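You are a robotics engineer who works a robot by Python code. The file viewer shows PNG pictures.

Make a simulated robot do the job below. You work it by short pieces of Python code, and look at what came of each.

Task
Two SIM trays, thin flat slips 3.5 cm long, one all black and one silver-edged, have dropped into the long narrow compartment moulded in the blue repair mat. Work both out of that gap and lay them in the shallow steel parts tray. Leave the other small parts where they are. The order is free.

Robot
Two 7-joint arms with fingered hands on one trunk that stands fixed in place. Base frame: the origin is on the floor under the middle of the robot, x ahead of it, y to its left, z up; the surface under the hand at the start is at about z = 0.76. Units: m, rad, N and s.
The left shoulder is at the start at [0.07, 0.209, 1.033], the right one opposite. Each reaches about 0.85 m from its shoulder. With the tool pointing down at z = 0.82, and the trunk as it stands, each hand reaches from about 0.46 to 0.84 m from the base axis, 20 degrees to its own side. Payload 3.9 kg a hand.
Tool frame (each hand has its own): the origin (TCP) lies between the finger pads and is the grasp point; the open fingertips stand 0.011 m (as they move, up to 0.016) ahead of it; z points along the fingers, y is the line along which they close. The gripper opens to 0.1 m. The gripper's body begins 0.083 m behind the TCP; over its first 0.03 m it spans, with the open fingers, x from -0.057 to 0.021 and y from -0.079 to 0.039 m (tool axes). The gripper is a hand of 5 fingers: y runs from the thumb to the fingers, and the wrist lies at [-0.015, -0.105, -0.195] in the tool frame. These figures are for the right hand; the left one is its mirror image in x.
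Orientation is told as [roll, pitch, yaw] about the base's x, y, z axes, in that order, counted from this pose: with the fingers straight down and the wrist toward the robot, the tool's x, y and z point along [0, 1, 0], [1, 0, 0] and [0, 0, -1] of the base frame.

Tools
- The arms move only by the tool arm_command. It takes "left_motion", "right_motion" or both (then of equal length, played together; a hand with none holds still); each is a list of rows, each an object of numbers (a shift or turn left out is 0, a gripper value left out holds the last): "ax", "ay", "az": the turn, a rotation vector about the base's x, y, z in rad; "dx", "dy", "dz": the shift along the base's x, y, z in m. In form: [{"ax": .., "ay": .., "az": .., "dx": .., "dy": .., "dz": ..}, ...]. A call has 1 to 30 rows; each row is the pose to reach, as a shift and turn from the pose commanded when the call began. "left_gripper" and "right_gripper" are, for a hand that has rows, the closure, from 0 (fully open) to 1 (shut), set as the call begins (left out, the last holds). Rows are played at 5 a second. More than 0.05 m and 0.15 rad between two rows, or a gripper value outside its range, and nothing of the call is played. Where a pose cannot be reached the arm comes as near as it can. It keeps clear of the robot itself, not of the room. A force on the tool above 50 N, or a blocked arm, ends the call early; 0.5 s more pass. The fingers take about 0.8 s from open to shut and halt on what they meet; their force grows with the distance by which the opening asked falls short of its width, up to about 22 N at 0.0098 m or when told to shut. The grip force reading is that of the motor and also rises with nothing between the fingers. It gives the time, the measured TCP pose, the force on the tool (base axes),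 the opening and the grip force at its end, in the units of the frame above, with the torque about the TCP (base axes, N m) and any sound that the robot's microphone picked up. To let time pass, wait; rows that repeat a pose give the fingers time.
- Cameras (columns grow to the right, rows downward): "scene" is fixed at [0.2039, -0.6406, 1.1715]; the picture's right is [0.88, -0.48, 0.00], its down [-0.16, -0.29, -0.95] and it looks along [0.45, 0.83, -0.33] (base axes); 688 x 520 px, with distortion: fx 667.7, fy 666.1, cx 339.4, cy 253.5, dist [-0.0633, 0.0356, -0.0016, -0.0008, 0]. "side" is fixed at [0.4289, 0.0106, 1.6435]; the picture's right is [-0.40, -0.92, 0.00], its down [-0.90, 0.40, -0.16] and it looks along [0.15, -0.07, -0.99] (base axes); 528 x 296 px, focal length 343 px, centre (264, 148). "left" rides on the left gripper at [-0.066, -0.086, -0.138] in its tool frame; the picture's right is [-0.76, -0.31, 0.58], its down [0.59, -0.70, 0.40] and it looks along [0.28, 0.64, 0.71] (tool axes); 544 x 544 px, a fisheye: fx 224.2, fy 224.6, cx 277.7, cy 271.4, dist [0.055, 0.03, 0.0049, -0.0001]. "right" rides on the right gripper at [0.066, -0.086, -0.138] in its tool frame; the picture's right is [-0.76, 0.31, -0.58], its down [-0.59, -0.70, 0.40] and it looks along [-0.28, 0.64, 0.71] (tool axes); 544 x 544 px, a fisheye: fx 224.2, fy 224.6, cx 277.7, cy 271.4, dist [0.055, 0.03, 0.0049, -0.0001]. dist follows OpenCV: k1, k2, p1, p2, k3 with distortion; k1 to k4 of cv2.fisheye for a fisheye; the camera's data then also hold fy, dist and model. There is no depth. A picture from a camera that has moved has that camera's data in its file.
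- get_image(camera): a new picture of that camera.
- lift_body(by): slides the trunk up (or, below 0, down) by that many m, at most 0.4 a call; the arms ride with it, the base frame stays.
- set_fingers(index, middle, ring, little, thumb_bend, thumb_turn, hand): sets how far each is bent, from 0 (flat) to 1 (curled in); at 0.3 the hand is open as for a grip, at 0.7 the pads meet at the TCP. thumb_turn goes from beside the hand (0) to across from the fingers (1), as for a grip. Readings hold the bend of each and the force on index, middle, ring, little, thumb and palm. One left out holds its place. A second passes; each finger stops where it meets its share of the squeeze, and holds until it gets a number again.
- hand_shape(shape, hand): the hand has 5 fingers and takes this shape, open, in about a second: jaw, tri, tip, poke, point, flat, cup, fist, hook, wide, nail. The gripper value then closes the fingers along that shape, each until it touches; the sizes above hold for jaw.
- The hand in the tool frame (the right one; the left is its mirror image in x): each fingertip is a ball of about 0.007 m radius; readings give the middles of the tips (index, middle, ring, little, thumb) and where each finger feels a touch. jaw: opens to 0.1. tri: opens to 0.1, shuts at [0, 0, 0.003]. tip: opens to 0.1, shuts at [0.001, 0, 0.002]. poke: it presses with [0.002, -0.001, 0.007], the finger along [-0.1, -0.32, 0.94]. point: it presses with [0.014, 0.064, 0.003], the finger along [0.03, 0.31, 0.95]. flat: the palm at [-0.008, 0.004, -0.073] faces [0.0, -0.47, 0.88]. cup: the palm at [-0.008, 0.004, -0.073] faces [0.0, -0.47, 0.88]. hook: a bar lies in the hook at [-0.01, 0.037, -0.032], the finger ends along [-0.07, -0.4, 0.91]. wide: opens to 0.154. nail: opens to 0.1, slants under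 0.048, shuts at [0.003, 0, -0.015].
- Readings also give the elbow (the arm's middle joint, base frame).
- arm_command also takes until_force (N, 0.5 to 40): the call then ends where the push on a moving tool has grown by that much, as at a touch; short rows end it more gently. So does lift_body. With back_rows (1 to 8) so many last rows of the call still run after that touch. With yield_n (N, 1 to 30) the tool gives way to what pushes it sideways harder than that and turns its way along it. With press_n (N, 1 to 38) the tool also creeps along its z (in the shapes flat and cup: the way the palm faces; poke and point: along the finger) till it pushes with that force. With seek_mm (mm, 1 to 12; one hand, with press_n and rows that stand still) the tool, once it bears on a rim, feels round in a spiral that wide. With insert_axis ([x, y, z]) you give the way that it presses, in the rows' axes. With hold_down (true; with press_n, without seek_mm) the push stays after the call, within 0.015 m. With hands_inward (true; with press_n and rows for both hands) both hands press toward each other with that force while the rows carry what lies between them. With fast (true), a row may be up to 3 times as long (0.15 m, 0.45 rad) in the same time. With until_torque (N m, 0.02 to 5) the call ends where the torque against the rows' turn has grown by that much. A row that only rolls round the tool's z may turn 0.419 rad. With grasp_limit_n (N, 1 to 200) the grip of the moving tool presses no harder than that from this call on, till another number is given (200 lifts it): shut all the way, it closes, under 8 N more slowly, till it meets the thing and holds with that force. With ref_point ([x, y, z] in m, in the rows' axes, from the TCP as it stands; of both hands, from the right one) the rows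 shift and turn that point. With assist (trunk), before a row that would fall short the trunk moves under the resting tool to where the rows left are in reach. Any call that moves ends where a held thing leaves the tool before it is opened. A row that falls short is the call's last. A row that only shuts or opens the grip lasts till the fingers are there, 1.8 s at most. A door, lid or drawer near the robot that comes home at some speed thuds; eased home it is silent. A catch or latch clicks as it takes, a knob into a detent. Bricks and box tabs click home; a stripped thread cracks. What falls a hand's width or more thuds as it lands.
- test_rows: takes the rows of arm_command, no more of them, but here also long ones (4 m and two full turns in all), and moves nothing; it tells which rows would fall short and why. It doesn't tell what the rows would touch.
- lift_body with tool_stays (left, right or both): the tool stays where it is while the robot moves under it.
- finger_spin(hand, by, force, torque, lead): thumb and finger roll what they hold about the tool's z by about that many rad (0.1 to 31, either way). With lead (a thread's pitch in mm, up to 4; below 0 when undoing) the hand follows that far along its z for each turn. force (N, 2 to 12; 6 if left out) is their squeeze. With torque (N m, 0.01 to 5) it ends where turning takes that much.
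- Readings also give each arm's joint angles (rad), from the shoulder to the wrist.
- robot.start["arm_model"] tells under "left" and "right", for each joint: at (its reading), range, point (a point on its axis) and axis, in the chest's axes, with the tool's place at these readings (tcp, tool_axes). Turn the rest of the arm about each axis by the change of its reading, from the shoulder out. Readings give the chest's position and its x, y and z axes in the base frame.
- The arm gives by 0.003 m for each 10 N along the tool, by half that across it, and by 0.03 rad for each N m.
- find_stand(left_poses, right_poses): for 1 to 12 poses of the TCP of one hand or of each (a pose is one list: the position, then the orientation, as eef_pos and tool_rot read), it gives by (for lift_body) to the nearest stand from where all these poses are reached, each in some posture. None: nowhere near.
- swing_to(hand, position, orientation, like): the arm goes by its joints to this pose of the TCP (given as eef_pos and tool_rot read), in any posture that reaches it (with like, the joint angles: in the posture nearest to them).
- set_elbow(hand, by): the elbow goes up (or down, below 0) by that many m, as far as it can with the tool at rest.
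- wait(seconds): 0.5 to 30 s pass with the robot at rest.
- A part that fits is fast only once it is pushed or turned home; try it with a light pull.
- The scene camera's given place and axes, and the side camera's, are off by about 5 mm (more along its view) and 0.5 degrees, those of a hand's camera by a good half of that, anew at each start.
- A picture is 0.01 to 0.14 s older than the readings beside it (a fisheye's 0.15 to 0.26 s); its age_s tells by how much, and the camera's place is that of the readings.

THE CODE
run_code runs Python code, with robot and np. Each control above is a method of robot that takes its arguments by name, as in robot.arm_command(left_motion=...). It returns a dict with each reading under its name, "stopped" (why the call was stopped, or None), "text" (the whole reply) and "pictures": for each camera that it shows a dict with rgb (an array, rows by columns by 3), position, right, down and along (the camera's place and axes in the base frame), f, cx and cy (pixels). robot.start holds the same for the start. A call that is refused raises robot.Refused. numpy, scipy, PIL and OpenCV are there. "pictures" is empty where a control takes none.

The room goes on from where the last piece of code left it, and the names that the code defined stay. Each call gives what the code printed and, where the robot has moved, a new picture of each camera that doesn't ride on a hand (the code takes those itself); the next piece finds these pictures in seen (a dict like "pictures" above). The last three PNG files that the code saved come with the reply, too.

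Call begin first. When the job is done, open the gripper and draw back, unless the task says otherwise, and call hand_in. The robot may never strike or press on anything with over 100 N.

Request:
begin()

```text
The code runs in /workdir/runs/start0.
time: 0.0
left_eef_pos: [0.5669, 0.1946, 0.977]
left_tool_rot: [-0.001, 0.001, 0.0]
left_contact_force: [-0.7, 0.9, 0.3]
left_moment: [0.0, 0.02, 0.01]
left_finger_gap: 0.0999
left_grip_force: 0.1
left_shape: jaw
left_bend: [0.3, 0.3, 0.3, 0.3, 0.3, 0.98]
left_finger forces: [0.1, 0.0, 0.0, 0.0, 0.0, 0.0]
left_fingertips: [[-0.0056, 0.0551, 0.0002], [0.0104, 0.0577, 0.004], [0.0281, 0.0574, -0.0008], [0.044, 0.0544, -0.0208], [0.0003, -0.0577, 0.0031]]
left_joint angles: [2.951, 0.017, 0.01, 1.894, 0.072, -0.478, 0.159]
left_elbow: [0.1519, 0.2142, 1.312]
right_eef_pos: [0.5314, -0.2782, 1.0046]
right_tool_rot: [-0.001, 0.0, -0.001]
right_contact_force: [-0.3, -0.4, 0.4]
right_moment: [0.0, 0.01, -0.01]
right_finger_gap: 0.0998
right_grip_force: 0.1
right_shape: jaw
right_bend: [0.3, 0.3, 0.3, 0.3, 0.3, 0.98]
right_finger forces: [0.1, 0.1, 0.0, 0.0, 0.1, 0.0]
right_fingertips: [[0.0058, 0.0554, -0.0001], [-0.0106, 0.0573, 0.0037], [-0.0278, 0.0577, 0.0004], [-0.0432, 0.0536, -0.021], [0.0, -0.0573, 0.003]]
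right_joint angles: [2.96, -0.311, -0.436, 1.95, 1.121, -0.792, -0.677]
right_elbow: [0.1471, -0.133, 1.3017]
trunk travel left (down, up): [-0.675, 0.165]
chest position: [-0.0001, 0.0006, 1.0337]
chest axes: [[1.0, 0.0, 0.0], [0.0, 1.0, 0.0], [0.0, 0.0, 1.0]]
at 0 s; pictures: scene, side
```

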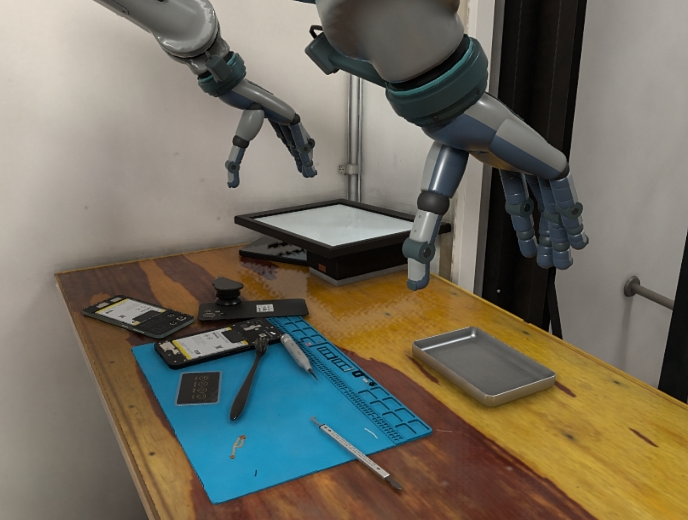

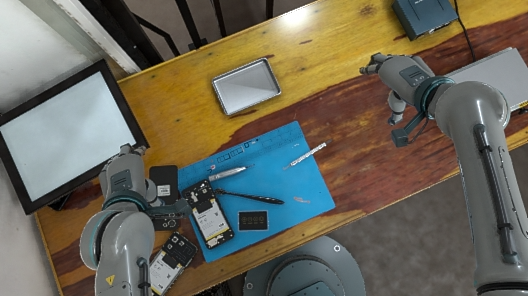

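```python
from PIL import Image
import cv2
print(robot.start.keys())
for k,v in robot.start['pictures'].items():
    print(k,{a:b for a,b in v.items() if a!='rgb'})
def save(rgb,name,box=None,s=1):
    im=Image.fromarray(np.asarray(rgb).astype(np.uint8))
    if box: im=im.crop(box)
    if s!=1: im=im.resize((int(im.width*s),int(im.height*s)),Image.BICUBIC)
    im.save(name)
P=robot.start['pictures']
save(P['scene']['rgb'],'a.png',(230,290,470,490),4)
save(P['side']['rgb'],'b.png',(150,100,350,270),5)
l=robot.get_image(camera='left'); r=robot.get_image(camera='right')
print(l.keys())
L=l['pictures']['left'];R=r['pictures']['right']
print({a:b for a,b in L.items() if a!='rgb'})
save(np.hstack([L['rgb'],R['rgb']]),'c.png')
```

```text
dict_keys(['stopped', 'text', 'time', 'left_eef_pos', 'left_tool_rot', 'left_contact_force', 'left_moment', 'left_finger_gap', 'left_grip_force', 'left_shape', 'left_bend', 'left_finger forces', 'left_fingertips', 'left_joint angles', 'left_elbow', 'right_eef_pos', 'right_tool_rot', 'right_contact_force', 'right_moment', 'right_finger_gap', 'right_grip_force', 'right_shape', 'right_bend', 'right_finger forces', 'right_fingertips', 'right_joint angles', 'right_elbow', 'trunk travel left (down, up)', 'chest position', 'chest axes', 'pictures', 'arm_model'])
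scene {'position': array([ 0.2039, -0.6406,  1.1715]), 'right': array([ 0.8772, -0.4801,  0.    ]), 'down': array([-0.1562, -0.2853, -0.9456]), 'along': array([ 0.454 ,  0.8295, -0.3253]), 'f': 667.7, 'cx': 339.4, 'cy': 253.5, 'fy': 666.1, 'dist': array([-0.0633,  0.0356, -0.0016, -0.0008,  0.    ]), 'model': 'radial', 'age_s': 0.031}
right {'position': array([ 0.4464, -0.211 ,  1.1439]), 'right': array([ 0.3074, -0.7569,  0.5767]), 'down': array([-0.7029, -0.5891, -0.3987]), 'along': array([ 0.6415, -0.2827, -0.7132]), 'f': 224.2, 'cx': 277.7, 'cy': 271.4, 'fy': 224.6, 'dist': array([ 0.055 ,  0.03  ,  0.0049, -0.0001]), 'model': 'fisheye', 'age_s': 0.235}
left {'position': array([0.4798, 0.1264, 1.1144]), 'right': array([-0.3061, -0.7575, -0.5766]), 'down': array([-0.7029,  0.5883, -0.3998]), 'along': array([ 0.6421,  0.2828, -0.7125]), 'f': 224.2, 'cx': 277.7, 'cy': 271.4, 'fy': 224.6, 'dist': array([ 0.055 ,  0.03  ,  0.0049, -0.0001]), 'model': 'fisheye', 'age_s': 0.232}
side {'position': array([0.4289, 0.0106, 1.6435]), 'right': array([-0.4026, -0.9154,  0.    ]), 'down': array([-0.9033,  0.3973, -0.1617]), 'along': array([ 0.1481, -0.0651, -0.9868]), 'f': 343.3, 'cx': 264.0, 'cy': 148.0, 'age_s': 0.046}
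dict_keys(['stopped', 'text', 'taken', 'pictures'])
{'position': array([0.4798, 0.1264, 1.1144]), 'right': array([-0.3061, -0.7575, -0.5766]), 'down': array([-0.7029,  0.5883, -0.3998]), 'along': array([ 0.6421,  0.2828, -0.7125]), 'f': 224.2, 'cx': 277.7, 'cy': 271.4, 'fy': 224.6, 'dist': array([ 0.055 ,  0.03  ,  0.0049, -0.0001]), 'model': 'fisheye', 'age_s': 0.232}
at 0 s; pictures: a.png, b.png, c.png
```

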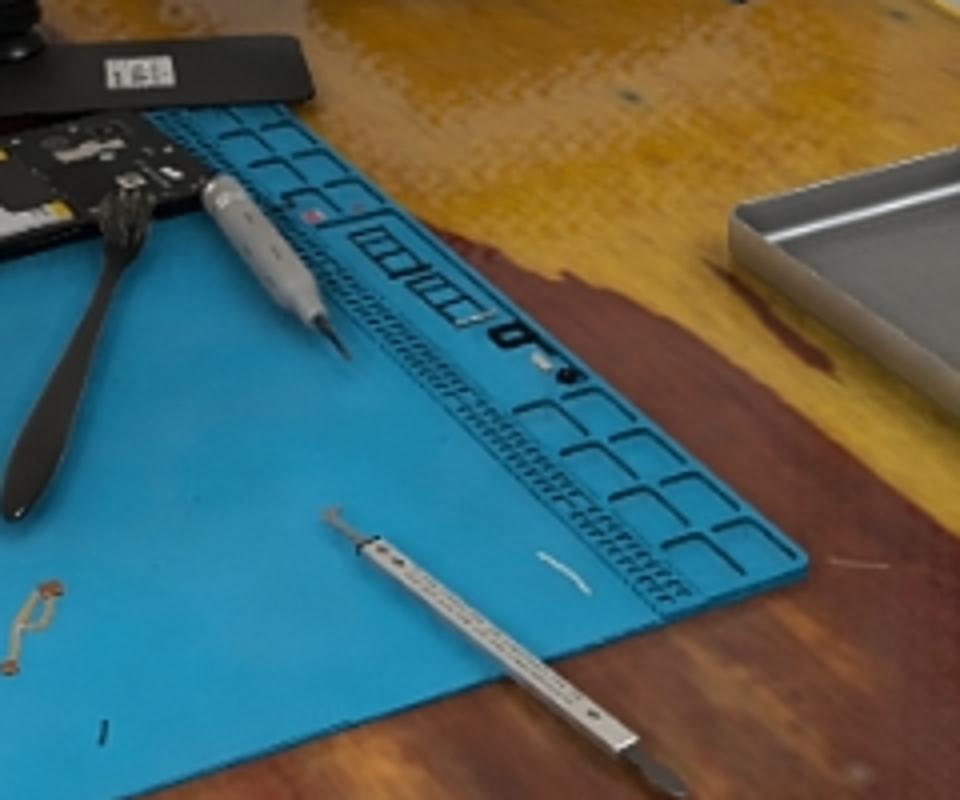

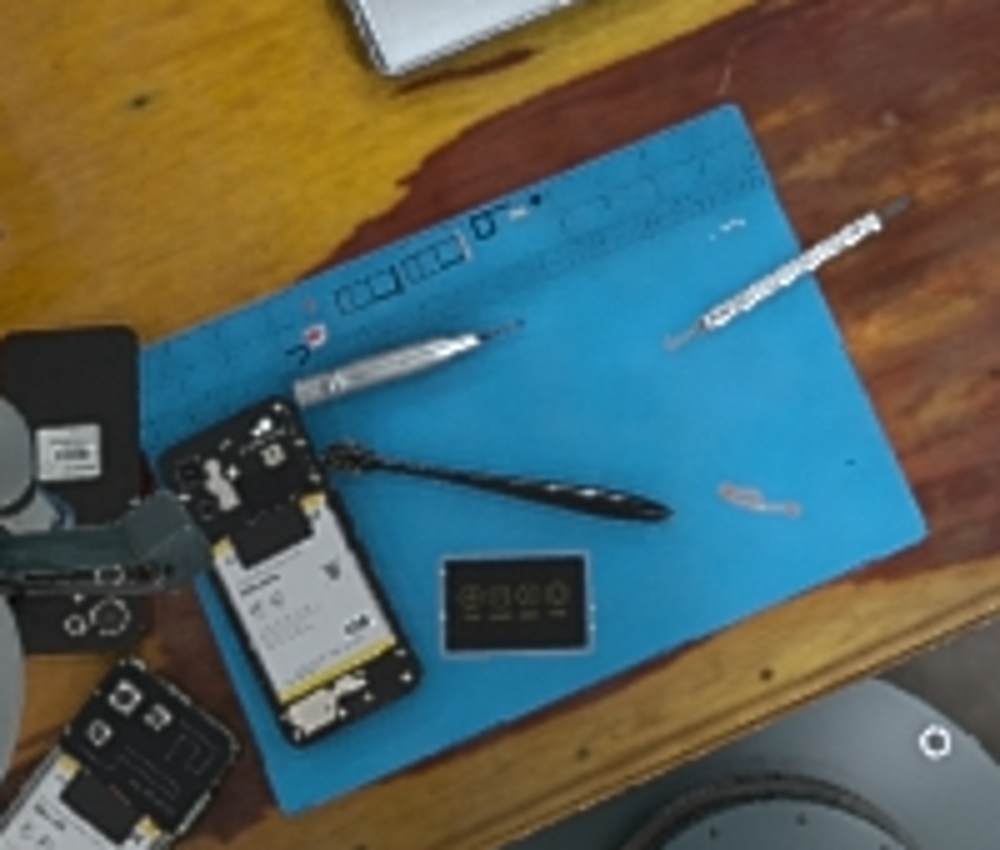

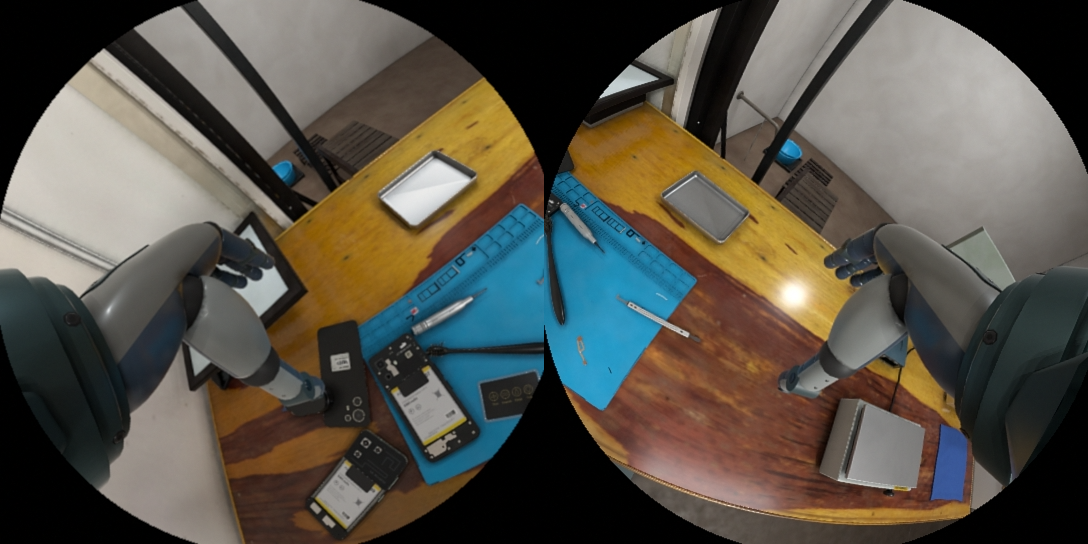

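```python
from scipy.spatial.transform import Rotation as Rot
def Kof(c): return np.array([[c['f'],0,c['cx']],[0,c.get('fy',c['f']),c['cy']],[0,0,1.]])
def ray(c,uv):
    p=np.array(uv,float).reshape(-1,1,2)
    K=Kof(c)
    if c.get('model')=='fisheye': n=cv2.fisheye.undistortPoints(p,K,np.array(c['dist'],float).reshape(4,1))
    elif 'dist' in c: n=cv2.undistortPoints(p,K,np.array(c['dist'],float))
    else: n=cv2.undistortPoints(p,K,np.zeros(5))
    n=n.reshape(-1,2)
    d=n[:,:1]*c['right']+n[:,1:]*c['down']+c['along']
    return d/np.linalg.norm(d,axis=1,keepdims=True)
def onz(c,uv,z):
    d=ray(c,uv); t=(z-c['position'][2])/d[:,2]
    return (c['position']+d*t[:,None]).squeeze()
def proj(c,X):
    X=np.array(X,float).reshape(-1,3)-c['position']
    Q=np.stack([X@c['right'],X@c['down'],X@c['along']],1)
    K=Kof(c)
    if c.get('model')=='fisheye':
        r=np.hypot(Q[:,0],Q[:,1]); th=np.arctan2(r,Q[:,2]); k=c['dist']
        td=th*(1+k[0]*th**2+k[1]*th**4+k[2]*th**6+k[3]*th**8)
        s=td/np.maximum(r,1e-9)
        return np.stack([K[0,0]*Q[:,0]*s+K[0,2],K[1,1]*Q[:,1]*s+K[1,2]],1)
    o,_=cv2.projectPoints(Q.reshape(-1,1,3),np.zeros(3),np.zeros(3),K,np.array(c.get('dist',np.zeros(5)),float))
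    return o.reshape(-1,2)
def tri(*obs):
    A=np.zeros((3,3));b=np.zeros(3)
    for c,uv in obs:
        d=ray(c,uv)[0];M=np.eye(3)-np.outer(d,d);A+=M;b+=M@c['position']
    X=np.linalg.solve(A,b)
    return X,[np.round(proj(c,X)[0]-uv,1) for c,uv in obs]
def ortho(c,x0,x1,y0,y1,z,res=0.0002):
    # picture: up = +x, right = -y
    xs=np.arange(x1,x0,-res); ys=np.arange(y1,y0,-res)
    XX,YY=np.meshgrid(xs,ys,indexing='ij')
    uv=proj(c,np.stack([XX.ravel(),YY.ravel(),np.full(XX.size,z)],1)).reshape(XX.shape+(2,)).astype(np.float32)
    return cv2.remap(np.asarray(c['rgb']).astype(np.uint8),uv[...,0],uv[...,1],cv2.INTER_CUBIC)
np.set_printoptions(precision=4,suppress=True,linewidth=160)
S=P['scene'];D=P['side']
print('mat corner far right',tri((S,(431.5,429.5)),(D,(297,120.5))))
print('mat corner near right',tri((S,(213,503)),(D,(335.5,207))))
print('mat corner near left',tri((S,(132,348)),(D,(206.5,262.5))))
print('silver end',tri((S,(349,369.5)),(D,(243,149))))
print('pink',tri((S,(308.3,344.3)),(D,(213.4,167))))
for uv in [(211,77),(266,57),(282,93),(227,117)]: print(onz(D,uv,0.775))
o=ortho(D,0.35,0.8,-0.25,0.25,0.76,0.0005); save(o,'a.png')
o=ortho(S,0.35,0.8,-0.25,0.25,0.76,0.0005); save(o,'b.png')
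print(robot.start['arm_model'])
```

```text
mat corner far right (array([ 0.5887, -0.1541,  0.7622]), [array([ 4.8, -1.1]), array([-0.2,  2. ])])
mat corner near right (array([ 0.3452, -0.1515,  0.759 ]), [array([ 5.1, -0.5]), array([0.3, 1.8])])
mat corner near left (array([0.3504, 0.1999, 0.7578]), [array([4.3, 0. ]), array([0.3, 2.3])])
silver end (array([0.5766, 0.0054, 0.761 ]), [array([ 3.7, -0.6]), array([-0. ,  1.8])])
pink (array([0.5637, 0.094 , 0.7603]), [array([ 3.8, -0.5]), array([0., 2.])])
[0.7906 0.0052 0.775 ]
[ 0.7833 -0.1511  0.775 ]
[ 0.6745 -0.1492  0.775 ]
[0.6728 0.0085 0.775 ]
{'left': {'at': [2.95188, 0.01833, 0.00995, 1.89386, 0.07191, -0.47752, 0.15917], 'range': [[-1.15192, 2.96706], [-0.40143, 2.56563], [-2.56563, 2.56563], [0.03491, 2.51327], [-2.86234, 2.86234], [-2.86234, 2.86234], [-3.00197, 3.00197]], 'point': [[0.07, 0.1395, 0.0], [0.07, 0.2087, 0.0], [0.0863, 0.2103, 0.0849], [0.1535, 0.2137, 0.2773], [0.262, 0.2125, 0.2503], [0.4616, 0.209, 0.138], [0.4947, 0.209, 0.094]], 'axis': [[0.0, -1.0, 0.0], [-0.9821, 0.0, 0.1886], [-0.1886, -0.0183, -0.9819], [0.0063, 0.9998, -0.0198], [-0.8713, 0.0152, 0.4905], [-0.4107, -0.855, 0.3167], [-0.6019, -0.0001, 0.7986]], 'slides': [False, False, False, False, False, False, False], 'tcp': [0.5668, 0.194, -0.057], 'tool_axes': [[0.0, 1.0, 0.0001], [1.0, 0.0, 0.0001], [0.0001, 0.0001, -1.0]]}, 'right': {'at': [2.96008, -0.31119, -0.43668, 1.94866, 1.12015, -0.79308, -0.67666], 'range': [[-1.15192, 2.96706], [-0.40143, 2.56563], [-2.56563, 2.56563], [0.03491, 2.51327], [-2.86234, 2.86234], [-2.86234, 2.86234], [-3.00197, 3.00197]], 'point': [[0.07, -0.1395, 0.0], [0.07, -0.2087, 0.0], [0.0848, -0.1823, 0.0809], [0.1467, -0.1325, 0.2687], [0.2462, -0.1809, 0.2533], [0.4264, -0.2925, 0.1664], [0.4595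, -0.2925, 0.1225]], 'axis': [[0.0, -1.0, 0.0], [0.9836, 0.0, -0.1806], [0.1719, 0.3063, 0.9363], [0.3658, 0.8626, -0.3493], [0.7867, -0.4872, -0.3791], [-0.1321, -0.6751, -0.7258], [0.6018, -0.0001, -0.7986]], 'slides': [False, False, False, False, False, False, False], 'tcp': [0.5316, -0.2775, -0.0285], 'tool_axes': [[0.0001, 1.0, 0.0], [1.0, -0.0001, 0.0], [0.0, 0.0, -1.0]]}}
at 0 s; pictures: a.png, b.png
```

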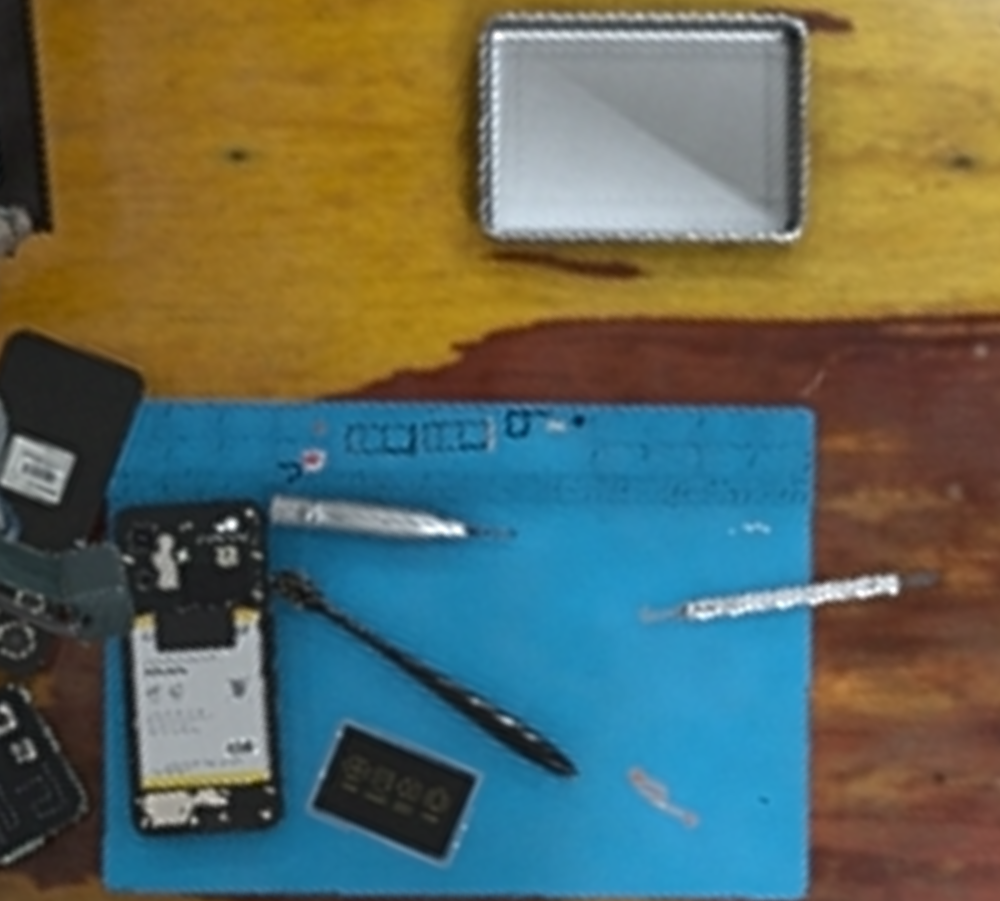

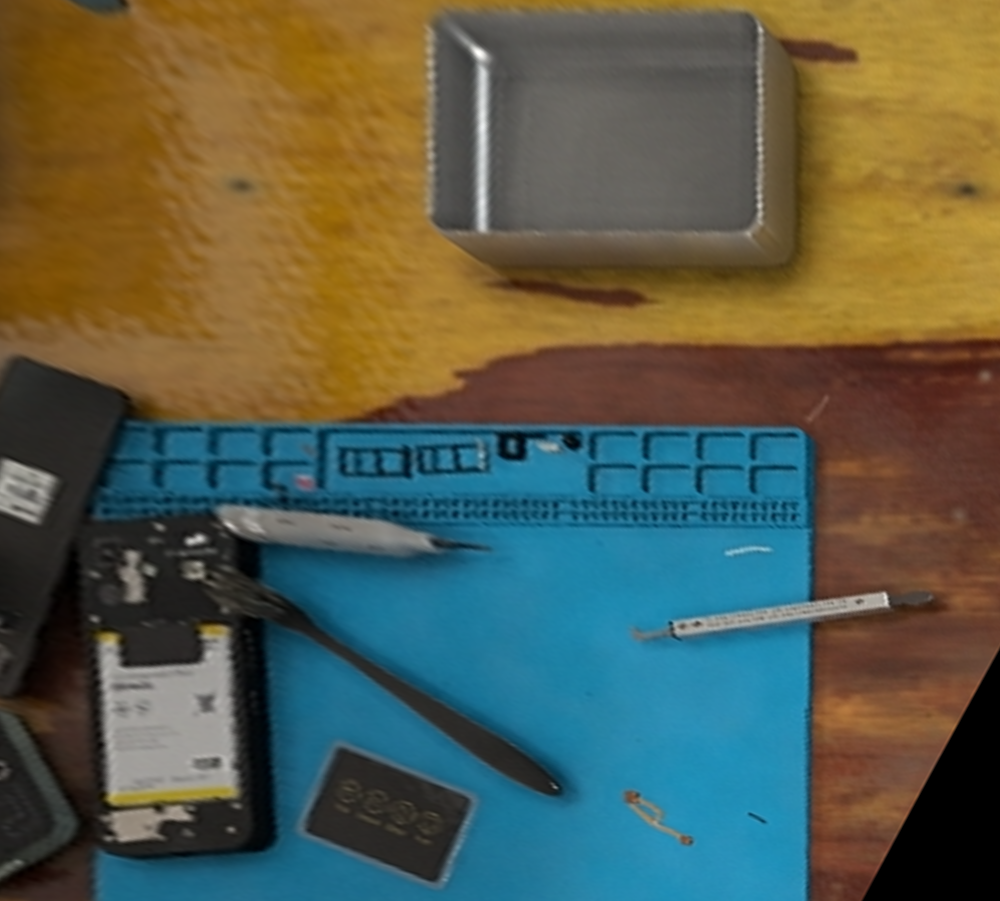

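```python
R0=np.array([[0,1,0],[1,0,0],[0,0,-1.]]).T
st=dict(robot.start)
def upd(r):
    global st
    st=r; return r
def show(r,h='left',keys=('eef_pos','tool_rot','contact_force','finger_gap','grip_force','finger forces','fingertips','bend')):
    print('t',r.get('time'),'stopped',r.get('stopped'))
    for k in keys: print('  ',h,k,np.array(r[h+'_'+k]).round(4).tolist())
def Rtool(rpy): return Rot.from_euler('xyz',rpy).as_matrix()@R0
cmd={h:[np.array(robot.start[h+'_eef_pos'],float),Rot.from_euler('xyz',[0,0,0])] for h in('left','right')}
def mkrows(d,rv=(0,0,0),step=0.03,astep=0.1,extra=0):
    d=np.array(d,float);rv=np.array(rv,float)
    n=int(max(1,np.ceil(np.linalg.norm(d)/step),np.ceil(np.linalg.norm(rv)/astep)))
    rows=[dict(zip(('dx','dy','dz','ax','ay','az'),map(float,np.r_[d,rv]*(i+1)/n))) for i in range(n)]
    return rows+[rows[-1]]*extra
def rel(h,d,rv=(0,0,0),step=0.03,astep=0.1,extra=0,grip=None,**kw):
    a={h+'_motion':mkrows(d,rv,step,astep,extra)}
    if grip is not None: a[h+'_gripper']=float(grip)
    return upd(robot.arm_command(**a,**kw))
def goto(h,p,rpy=None,**kw):
    d=np.array(p,float)-np.array(st[h+'_eef_pos'])
    rv=(0,0,0) if rpy is None else (Rot.from_euler('xyz',rpy)*Rot.from_euler('xyz',st[h+'_tool_rot']).inv()).as_rotvec()
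    return rel(h,d,rv,**kw)
def pic(c): return robot.get_image(camera=c)['pictures'][c]
r=upd(robot.hand_shape(shape='nail',hand='left')); print(r['text'])
r=goto('left',[0.575,0.06,0.87],[0,0,0]); show(r)
for g in (0.5,0.7,0.75,0.85,1.0,0.75):
    r=rel('left',[0,0,0],grip=g,extra=2); print(g); show(r,keys=('finger_gap','grip_force','fingertips','bend'))
L=pic('left'); save(L['rgb'],'a.png',None,2)
```

```text
time: 0.9
left_eef_pos: [0.5668, 0.1946, 0.977]
left_tool_rot: [-0.001, 0.001, 0.0]
left_contact_force: [0.4, 0.1, -0.1]
left_moment: [0.05, -0.01, -0.01]
left_finger_gap: 0.0999
left_grip_force: 0.1
left_shape: nail
left_bend: [0.3, 0.89, 0.9, 0.91, 0.29, 0.98]
left_finger forces: [0.0, 0.0, 0.1, 0.1, 0.0, 0.0]
left_fingertips: [[-0.0006, 0.0548, -0.0005], [0.0089, -0.0103, -0.0286], [0.0236, -0.0154, -0.0349], [0.0355, -0.0142, -0.0408], [0.0003, -0.0577, 0.0031]]
left_joint angles: [2.951, 0.017, 0.01, 1.894, 0.072, -0.478, 0.159]
left_elbow: [0.1519, 0.2142, 1.312]
right_eef_pos: [0.5313, -0.2782, 1.0047]
right_tool_rot: [-0.001, 0.0, -0.001]
right_contact_force: [-0.6, 0.2, 0.7]
right_moment: [-0.02, 0.01, -0.05]
right_finger_gap: 0.0998
right_grip_force: 0.1
right_shape: jaw
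right_bend: [0.3, 0.3, 0.3, 0.3, 0.3, 0.98]
right_finger forces: [0.0, 0.0, 0.1, 0.1, 0.0, 0.0]
right_fingertips: [[0.0058, 0.0554, -0.0001], [-0.0106, 0.0573, 0.0037], [-0.0278, 0.0577, 0.0004], [-0.0432, 0.0536, -0.021], [0.0, -0.0573, 0.003]]
right_joint angles: [2.96, -0.311, -0.436, 1.948, 1.121, -0.792, -0.677]
right_elbow: [0.1471, -0.133, 1.3017]
trunk travel left (down, up): [-0.675, 0.165]
chest position: [-0.0001, 0.0006, 1.0337]
chest axes: [[1.0, 0.0, 0.0], [0.0, 1.0, 0.0], [0.0, 0.0, 1.0]]
t 3.9 stopped None
   left eef_pos [0.5746, 0.058, 0.8697]
   left tool_rot [0.001, 0.001, 0.0]
   left contact_force [-0.1, -0.1, -0.8]
   left finger_gap 0.0999
   left grip_force 0.1
   left finger forces [0.0, 0.1, 0.0, 0.0, 0.0, 0.1]
   left fingertips [[-0.0012, 0.0558, -0.0008], [0.0078, -0.0119, -0.0324], [0.0243, -0.0168, -0.0408], [0.0333, -0.0142, -0.0487], [0.0003, -0.0577, 0.0031]]
   left bend [0.3, 0.91, 0.93, 0.95, 0.29, 0.98]
0.5
t 5.5 stopped None
   left finger_gap 0.05
   left grip_force 0.0
   left fingertips [[-0.0009, 0.0321, -0.0118], [0.0078, -0.0119, -0.0324], [0.0232, -0.0164, -0.0407], [0.0331, -0.0161, -0.0489], [-0.0011, -0.032, -0.0117]]
   left bend [0.57, 0.91, 0.94, 0.96, 0.4, 1.0]
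0.7
t 7.2 stopped None
   left finger_gap 0.0297
   left grip_force 0.0
   left fingertips [[-0.0028, 0.0216, -0.0142], [0.0075, -0.0121, -0.0326], [0.0232, -0.0164, -0.0407], [0.0331, -0.015, -0.049], [-0.0017, -0.023, -0.015]]
   left bend [0.7, 0.91, 0.94, 0.96, 0.48, 1.0]
0.75
t 8.2 stopped None
   left finger_gap 0.0238
   left grip_force 0.2
   left fingertips [[-0.0033, 0.0201, -0.0137], [0.0075, -0.0121, -0.0326], [0.0232, -0.0164, -0.0407], [0.033, -0.0159, -0.0484], [-0.0013, -0.0204, -0.0153]]
   left bend [0.71, 0.91, 0.94, 0.96, 0.48, 1.0]
0.85
t 9.6 stopped None
   left finger_gap 0.015
   left grip_force 0.0
   left fingertips [[-0.0032, 0.0143, -0.0155], [0.0097, -0.0119, -0.0336], [0.0232, -0.0164, -0.0407], [0.033, -0.0155, -0.049], [-0.0025, -0.0146, -0.0147]]
   left bend [0.74, 0.91, 0.93, 0.96, 0.48, 1.0]
1.0
t 11.2 stopped None
   left finger_gap 0.0
   left grip_force 22.2
   left fingertips [[-0.0046, 0.0024, -0.0179], [0.0084, -0.013, -0.0361], [0.0242, -0.0179, -0.044], [0.0324, -0.0167, -0.0517], [-0.0016, -0.0058, -0.0167]]
   left bend [0.8, 0.93, 0.95, 0.97, 0.97, 1.0]
0.75
t 12.7 stopped None
   left finger_gap 0.0256
   left grip_force 0.1
   left fingertips [[-0.0027, 0.0191, -0.013], [0.0077, -0.0115, -0.0325], [0.0235, -0.0165, -0.0406], [0.0326, -0.0154, -0.049], [-0.0034, -0.0199, -0.015]]
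   left bend [0.71, 0.91, 0.94, 0.96, 0.48, 1.0]
at 13 s; pictures: scene, side, a.png
```

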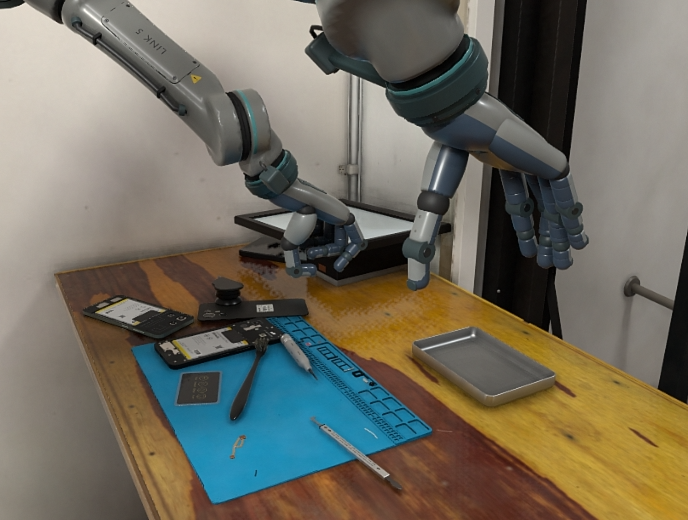

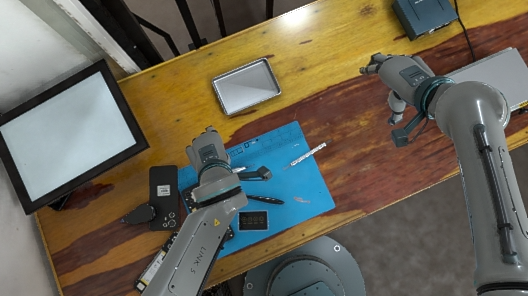

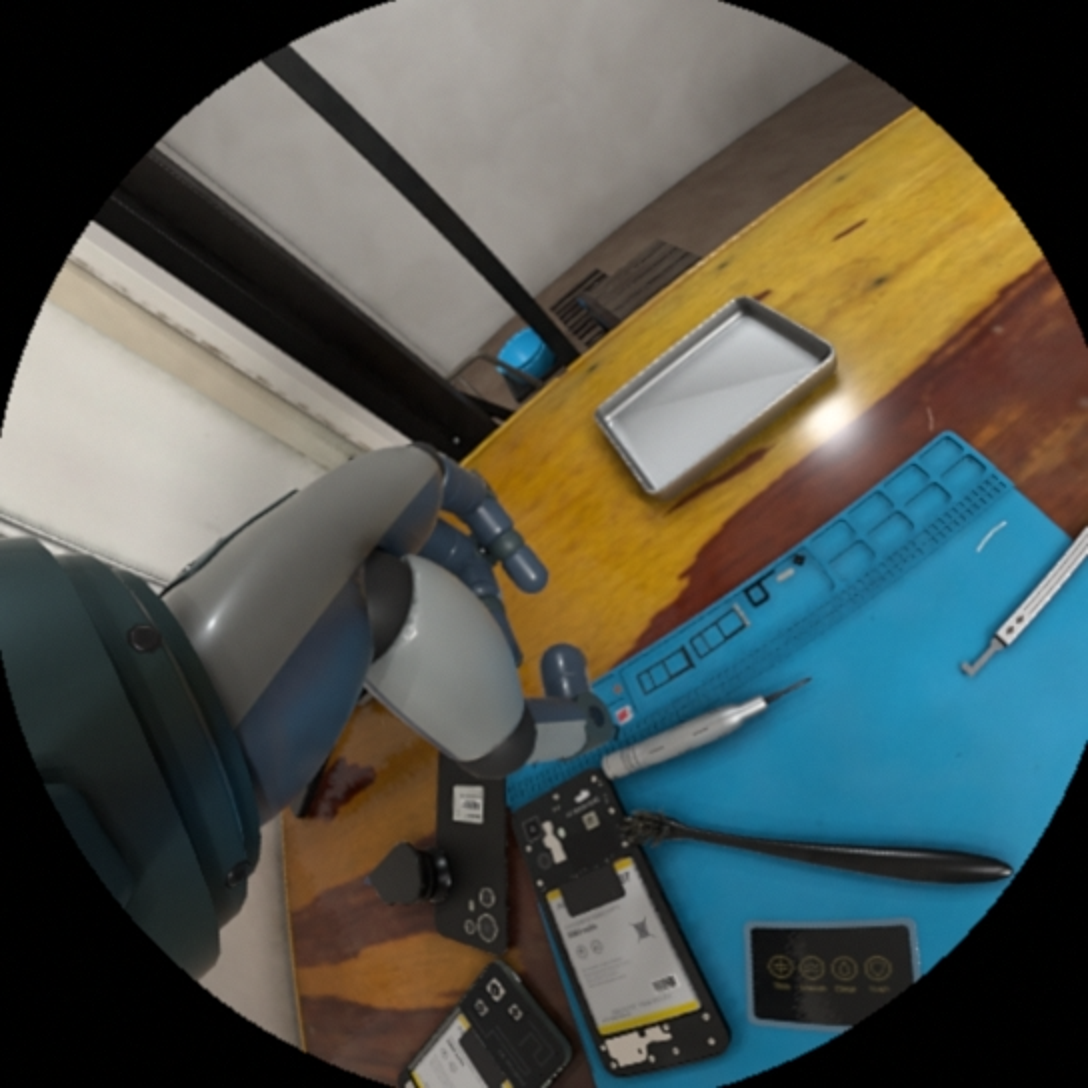

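```python
L1=L
r=goto('left',[0.575,0.06,0.80],[0,0,0],step=0.02); show(r)
robot.wait(seconds=0.5)
L2=pic('left'); S2=pic('scene')
save(L2['rgb'],'a.png',(200,200,480,440),4)
save(S2['rgb'],'b.png',(230,230,430,410),5)
o1=ortho(L1,0.51,0.61,-0.06,0.12,0.76,0.00017);o2=ortho(L2,0.51,0.61,-0.06,0.12,0.76,0.00017)
save(np.vstack([o1,o2]),'c.png')
```

```text
t 13.9 stopped None
   left eef_pos [0.5753, 0.0604, 0.7994]
   left tool_rot [-0.001, 0.001, 0.0]
   left contact_force [0.6, -0.1, -0.2]
   left finger_gap 0.0256
   left grip_force 0.0
   left finger forces [0.0, 0.0, 0.1, 0.0, 0.0, 0.1]
   left fingertips [[-0.0027, 0.0191, -0.013], [0.0077, -0.0115, -0.0325], [0.0235, -0.0165, -0.0406], [0.0326, -0.0154, -0.049], [-0.0034, -0.0199, -0.015]]
   left bend [0.71, 0.91, 0.94, 0.96, 0.48, 1.0]
at 14 s; pictures: scene, side, a.png, b.png, c.png
```

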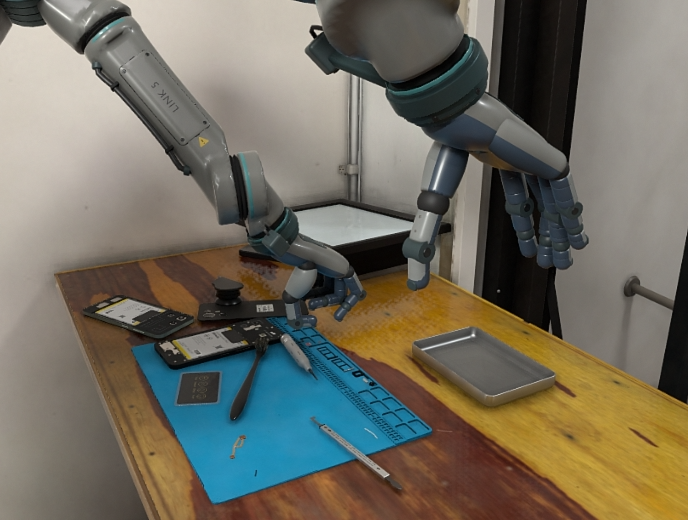

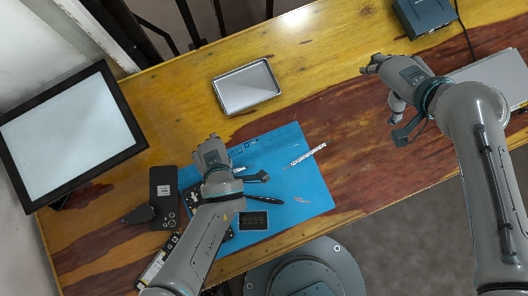

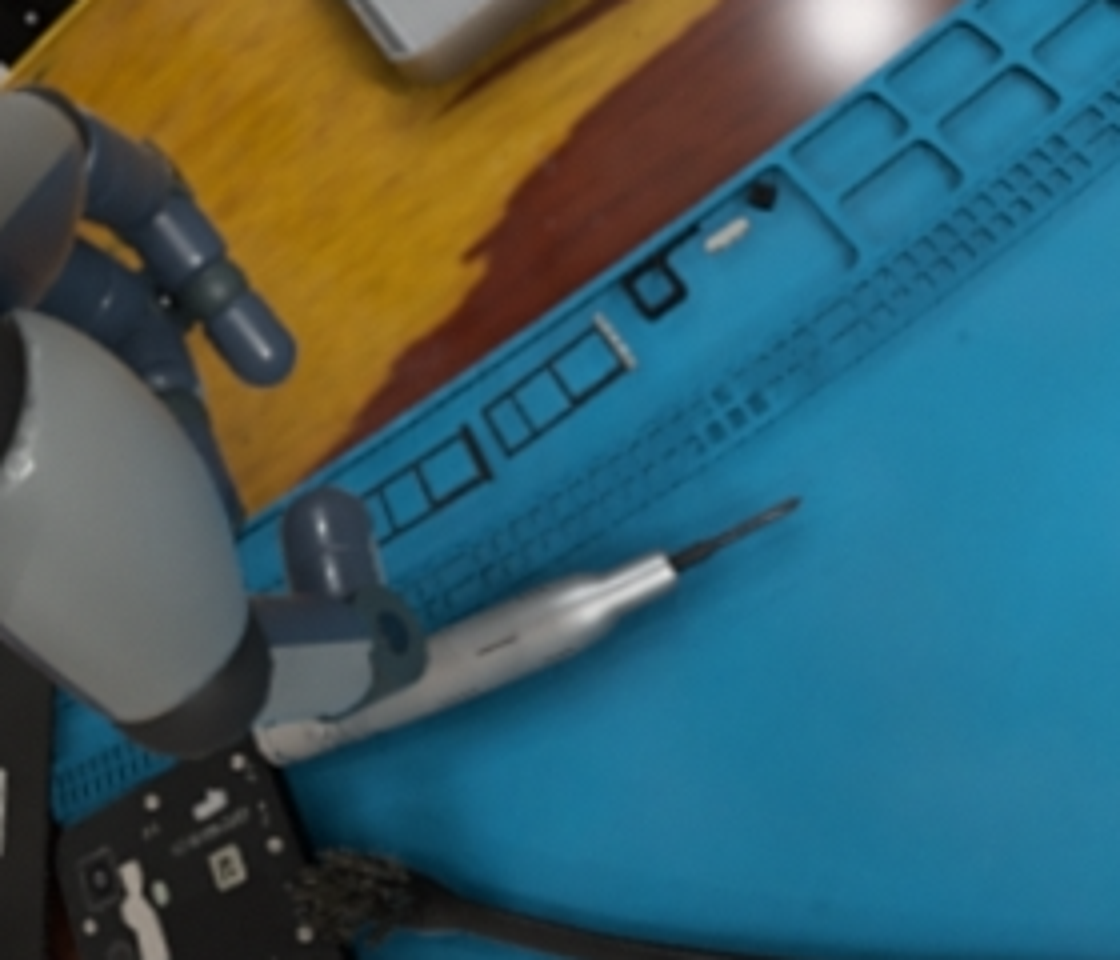

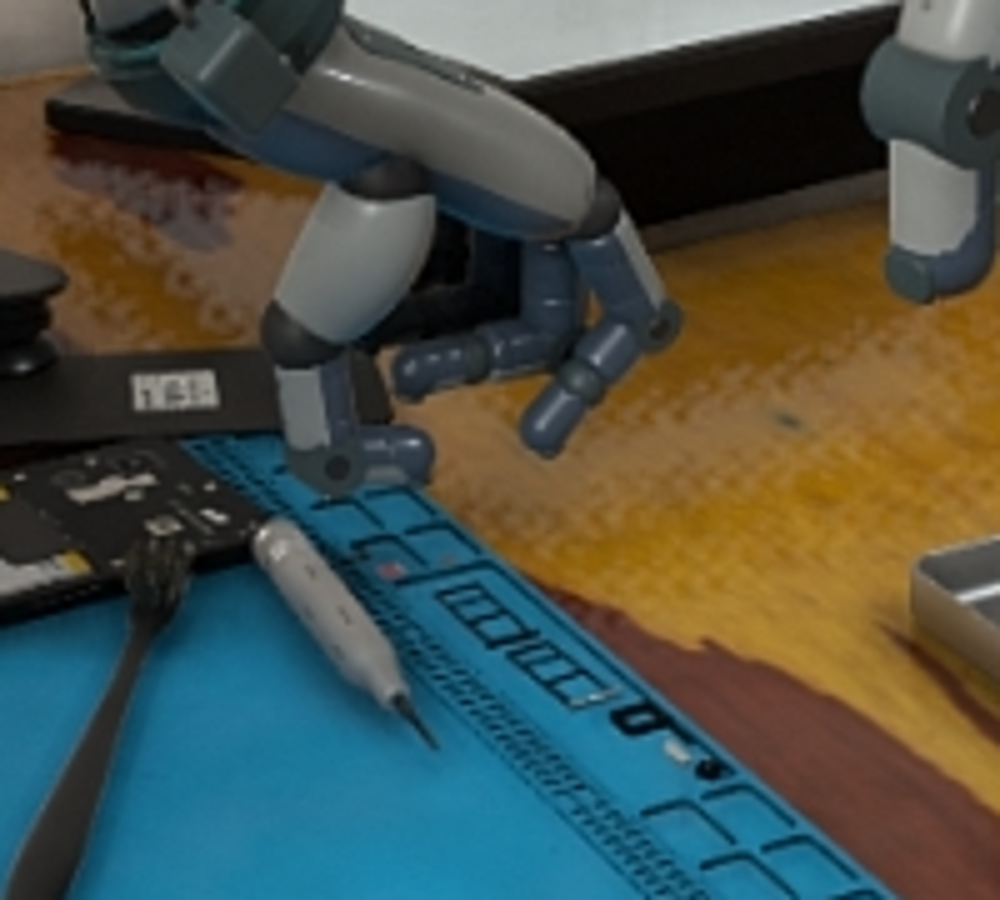

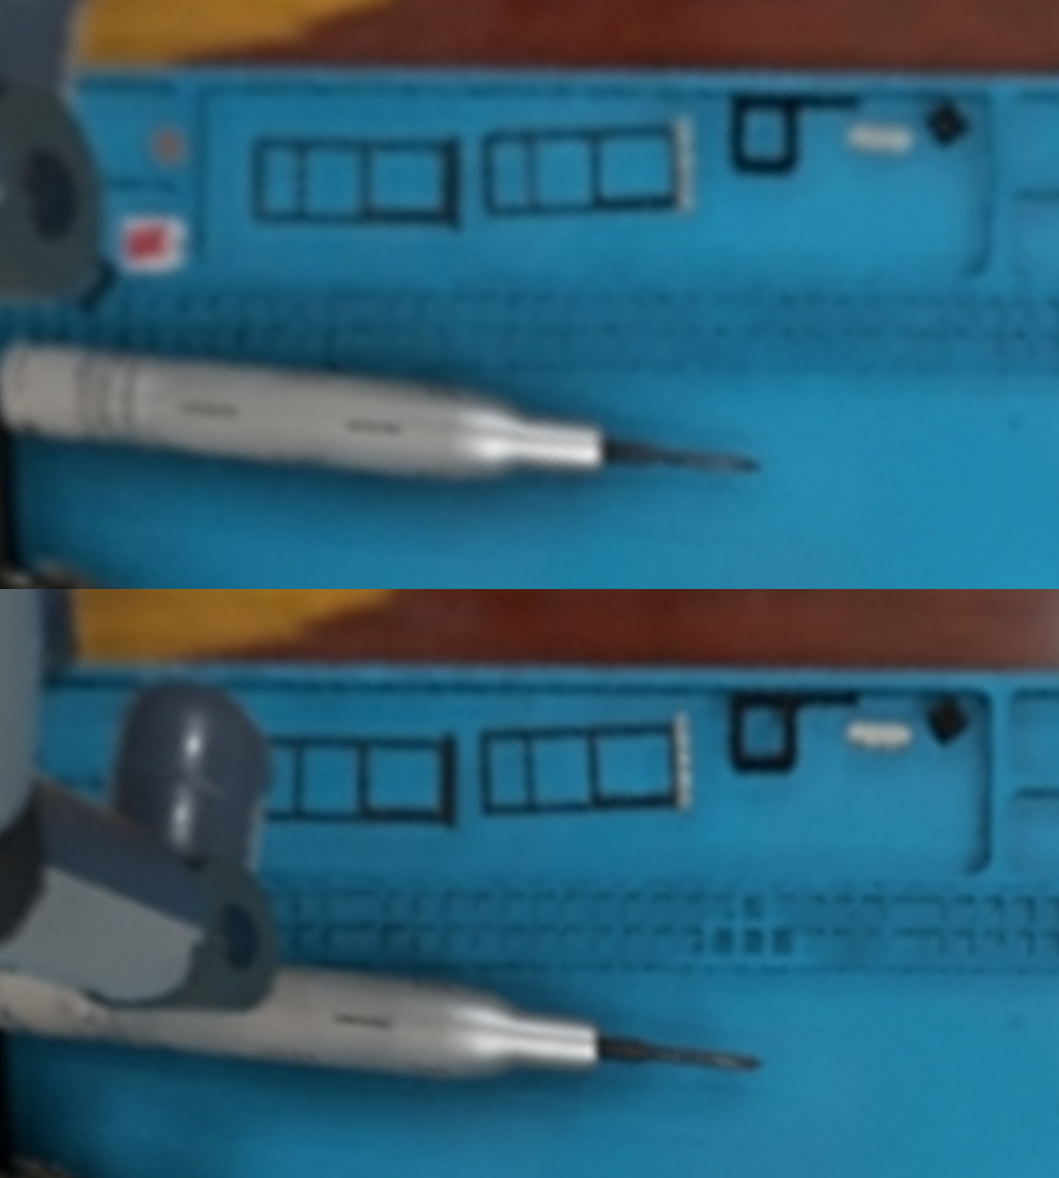

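```python
r=goto('left',[0.575,0.10,0.90],[0,0,0])
# right hand: tool x along the scene camera's view
Rw=np.stack([S['along'],S['right'],S['down']],1); print(np.linalg.det(Rw))
rpy=Rot.from_matrix(Rw@R0.T).as_euler('xyz'); print(rpy)
p=S['position']+0.30*S['along']+0.02*S['down']+0.02*S['right']; print(p)
d=p-np.array(st['right_eef_pos']); rv=Rot.from_euler('xyz',rpy).as_rotvec()
print(robot.test_rows(right_motion=mkrows(d,rv))['text'])
p=S['position']+0.38*S['along']+0.02*S['down']+0.06*S['right']; print(p)
d=p-np.array(st['right_eef_pos'])
print(robot.test_rows(right_motion=mkrows(d,rv))['text'])
```

```text
0.9999680382139999
[-0.3313  0.     -0.5008]
[ 0.3545 -0.4071  1.055 ]
right hand would fall short: row 1, 2, 3, 4, 5, 6, 7, 8 (row 1: the arm would meet the robot's body; short by 0.024 m and 0.07 rad; another posture of the arm reaches the last pose; with assist the robot looks for a place from which the rows are in reach)
right fingertips at the last pose, as now bent (base frame): [[0.406, -0.428, 1.053], [0.399, -0.444, 1.055], [0.392, -0.457, 1.064], [0.385, -0.462, 1.089], [0.304, -0.38, 1.052]]
[ 0.4259 -0.3599  1.029 ]
right hand would fall short: row 1, 2, 3, 4, 5, 6 (row 1: the arm would meet the robot's body; short by 0.018 m and 0.087 rad; another posture of the arm reaches the last pose; with assist the robot looks for a place from which the rows are in reach)
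right fingertips at the last pose, as now bent (base frame): [[0.477, -0.381, 1.027], [0.471, -0.397, 1.029], [0.464, -0.41, 1.038], [0.456, -0.415, 1.063], [0.375, -0.332, 1.026]]
at 16 s; pictures: scene, side
```

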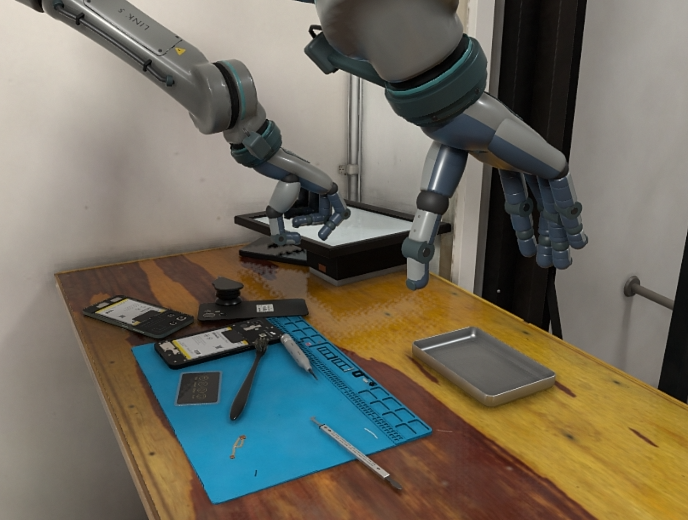

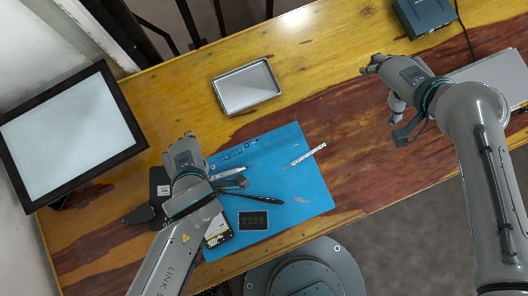

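```python
def viewrpy(p):
    a=np.array(p)-S['position'];a/=np.linalg.norm(a)
    y=np.cross(a,[0,0,1]);y/=np.linalg.norm(y); z=np.cross(a,y)
    return Rot.from_matrix(np.stack([a,y,z],1)@R0.T).as_euler('xyz')
for p in ([0.45,-0.40,1.02],[0.48,-0.40,1.0],[0.45,-0.42,0.98],[0.42,-0.42,1.0]):
    rpy=viewrpy(p); d=p-np.array(st['right_eef_pos']); rv=Rot.from_euler('xyz',rpy).as_rotvec()
    print(p,rpy,proj(S,p),robot.test_rows(right_motion=mkrows(d,rv))['text'].split('\n')[0])
```

```text
[0.45, -0.4, 1.02] [-0.4147  0.     -0.7967] [[524.0797 319.8266]] right hand would fall short: row 1, 2, 3, 4, 5, 6, 7, 8, 9 (row 1: the arm would meet the robot's body; short by 0.01 m and 0.07 rad; another posture of the arm reaches the last pose; with assist the robot looks for a place from which the rows are in reach)
[0.48, -0.4, 1.0] [-0.438  0.    -0.854] [[559.622  340.7952]] right hand would fall short: row 1, 2, 3, 4, 5, 6, 7, 8, 9, 10 (row 1: the arm would meet the robot's body; short by 0.005 m and 0.035 rad; another posture of the arm reaches the last pose; with assist the robot looks for a place from which the rows are in reach)
[0.45, -0.42, 0.98] [-0.5252  0.     -0.84  ] [[543.0123 400.6243]] right hand would fall short: row 1, 2, 3, 4, 5, 6, 7, 8, 9, 10 (row 1: the arm would meet the robot's body; short by 0.007 m and 0.035 rad; another posture of the arm reaches the last pose; with assist the robot looks for a place from which the rows are in reach)
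[0.42, -0.42, 1.0] [-0.5069  0.     -0.7751] [[503.9906 381.9584]] right hand would fall short: row 1, 2, 3, 4, 5, 6, 7, 8, 9, 10 (row 1: the arm would meet the robot's body; short by 0.011 m and 0.052 rad; another posture of the arm reaches the last pose; with assist the robot looks for a place from which the rows are in reach)
at 16 s; pictures: scene, side
```

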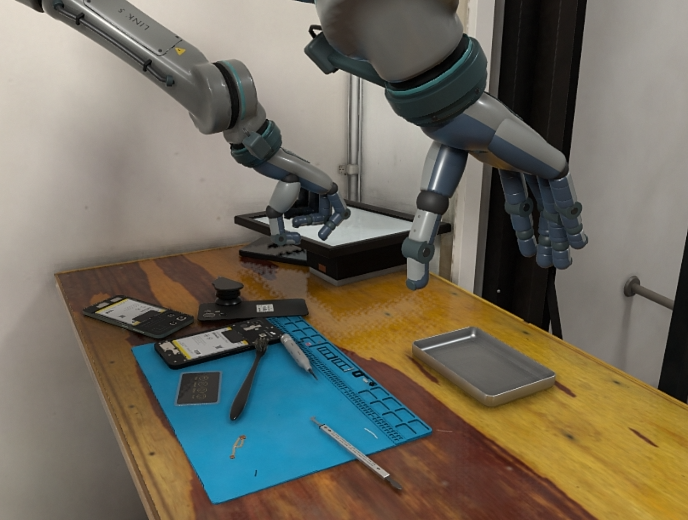

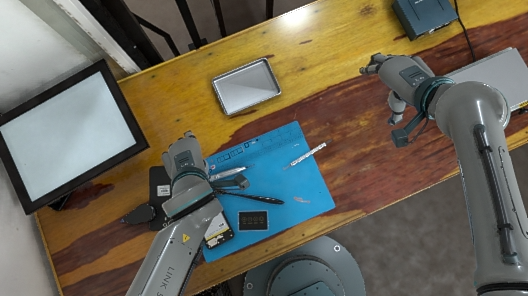

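```python
p=[0.47,-0.37,1.02]; rpy=viewrpy(p)
try:
    r=upd(robot.swing_to(hand='right',position=p,orientation=[float(a) for a in rpy])); show(r,'right',('eef_pos','tool_rot','joint angles','elbow'))
except robot.Refused as e: print(e)
def toolpts(r,h,pts):
    return np.array(r[h+'_eef_pos'])+np.array(pts)@Rtool(r[h+'_tool_rot']).T
def handcrop(h,w=70,s=4):
    c=pic('scene'); u,v=proj(c,toolpts(st,h,[[0,0,-0.025]]))[0]
    im=Image.fromarray(c['rgb']).crop((int(u-w*1.4),int(v-w),int(u+w*1.4),int(v+w)))
    return np.array(im.resize((im.width*s//1,im.height*s//1),Image.BICUBIC))
ims=[]
for sh in ('nail','tip'):
    upd(robot.hand_shape(shape=sh,hand='right'))
    row=[]
    for g in (0.6,0.76,0.86):
        r=rel('right',[0,0,0],grip=g,extra=3); print(sh,g,r['right_finger_gap'],r['right_fingertips'][0],r['right_fingertips'][4])
        row.append(handcrop('right',60,4))
    ims.append(np.vstack(row))
save(np.hstack(ims),'a.png')
```

```text
t 19.0 stopped None
   right eef_pos [0.4707, -0.3708, 1.0208]
   right tool_rot [-0.377, 0.0, -0.779]
   right joint angles [2.571, 1.094, 0.925, 1.927, -0.852, -2.471, 2.157]
   right elbow [0.1681, -0.4553, 1.1524]
nail 0.6 0.0391 [0.002, 0.0268, -0.0138] [0.0007, -0.0269, -0.0142]
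nail 0.76 0.0239 [0.0032, 0.0187, -0.0128] [0.0019, -0.0196, -0.0153]
nail 0.86 0.0146 [0.0044, 0.0144, -0.0149] [0.003, -0.0147, -0.0152]
tip 0.6 0.0378 [0.0006, 0.0273, 0.0032] [-0.0006, -0.0282, 0.0024]
tip 0.76 0.0262 [-0.0002, 0.0199, 0.0032] [0.0014, -0.0204, 0.003]
tip 0.86 0.0128 [0.0016, 0.0137, 0.0024] [-0.0002, -0.0138, 0.0029]
at 31 s; pictures: scene, side, a.png
```

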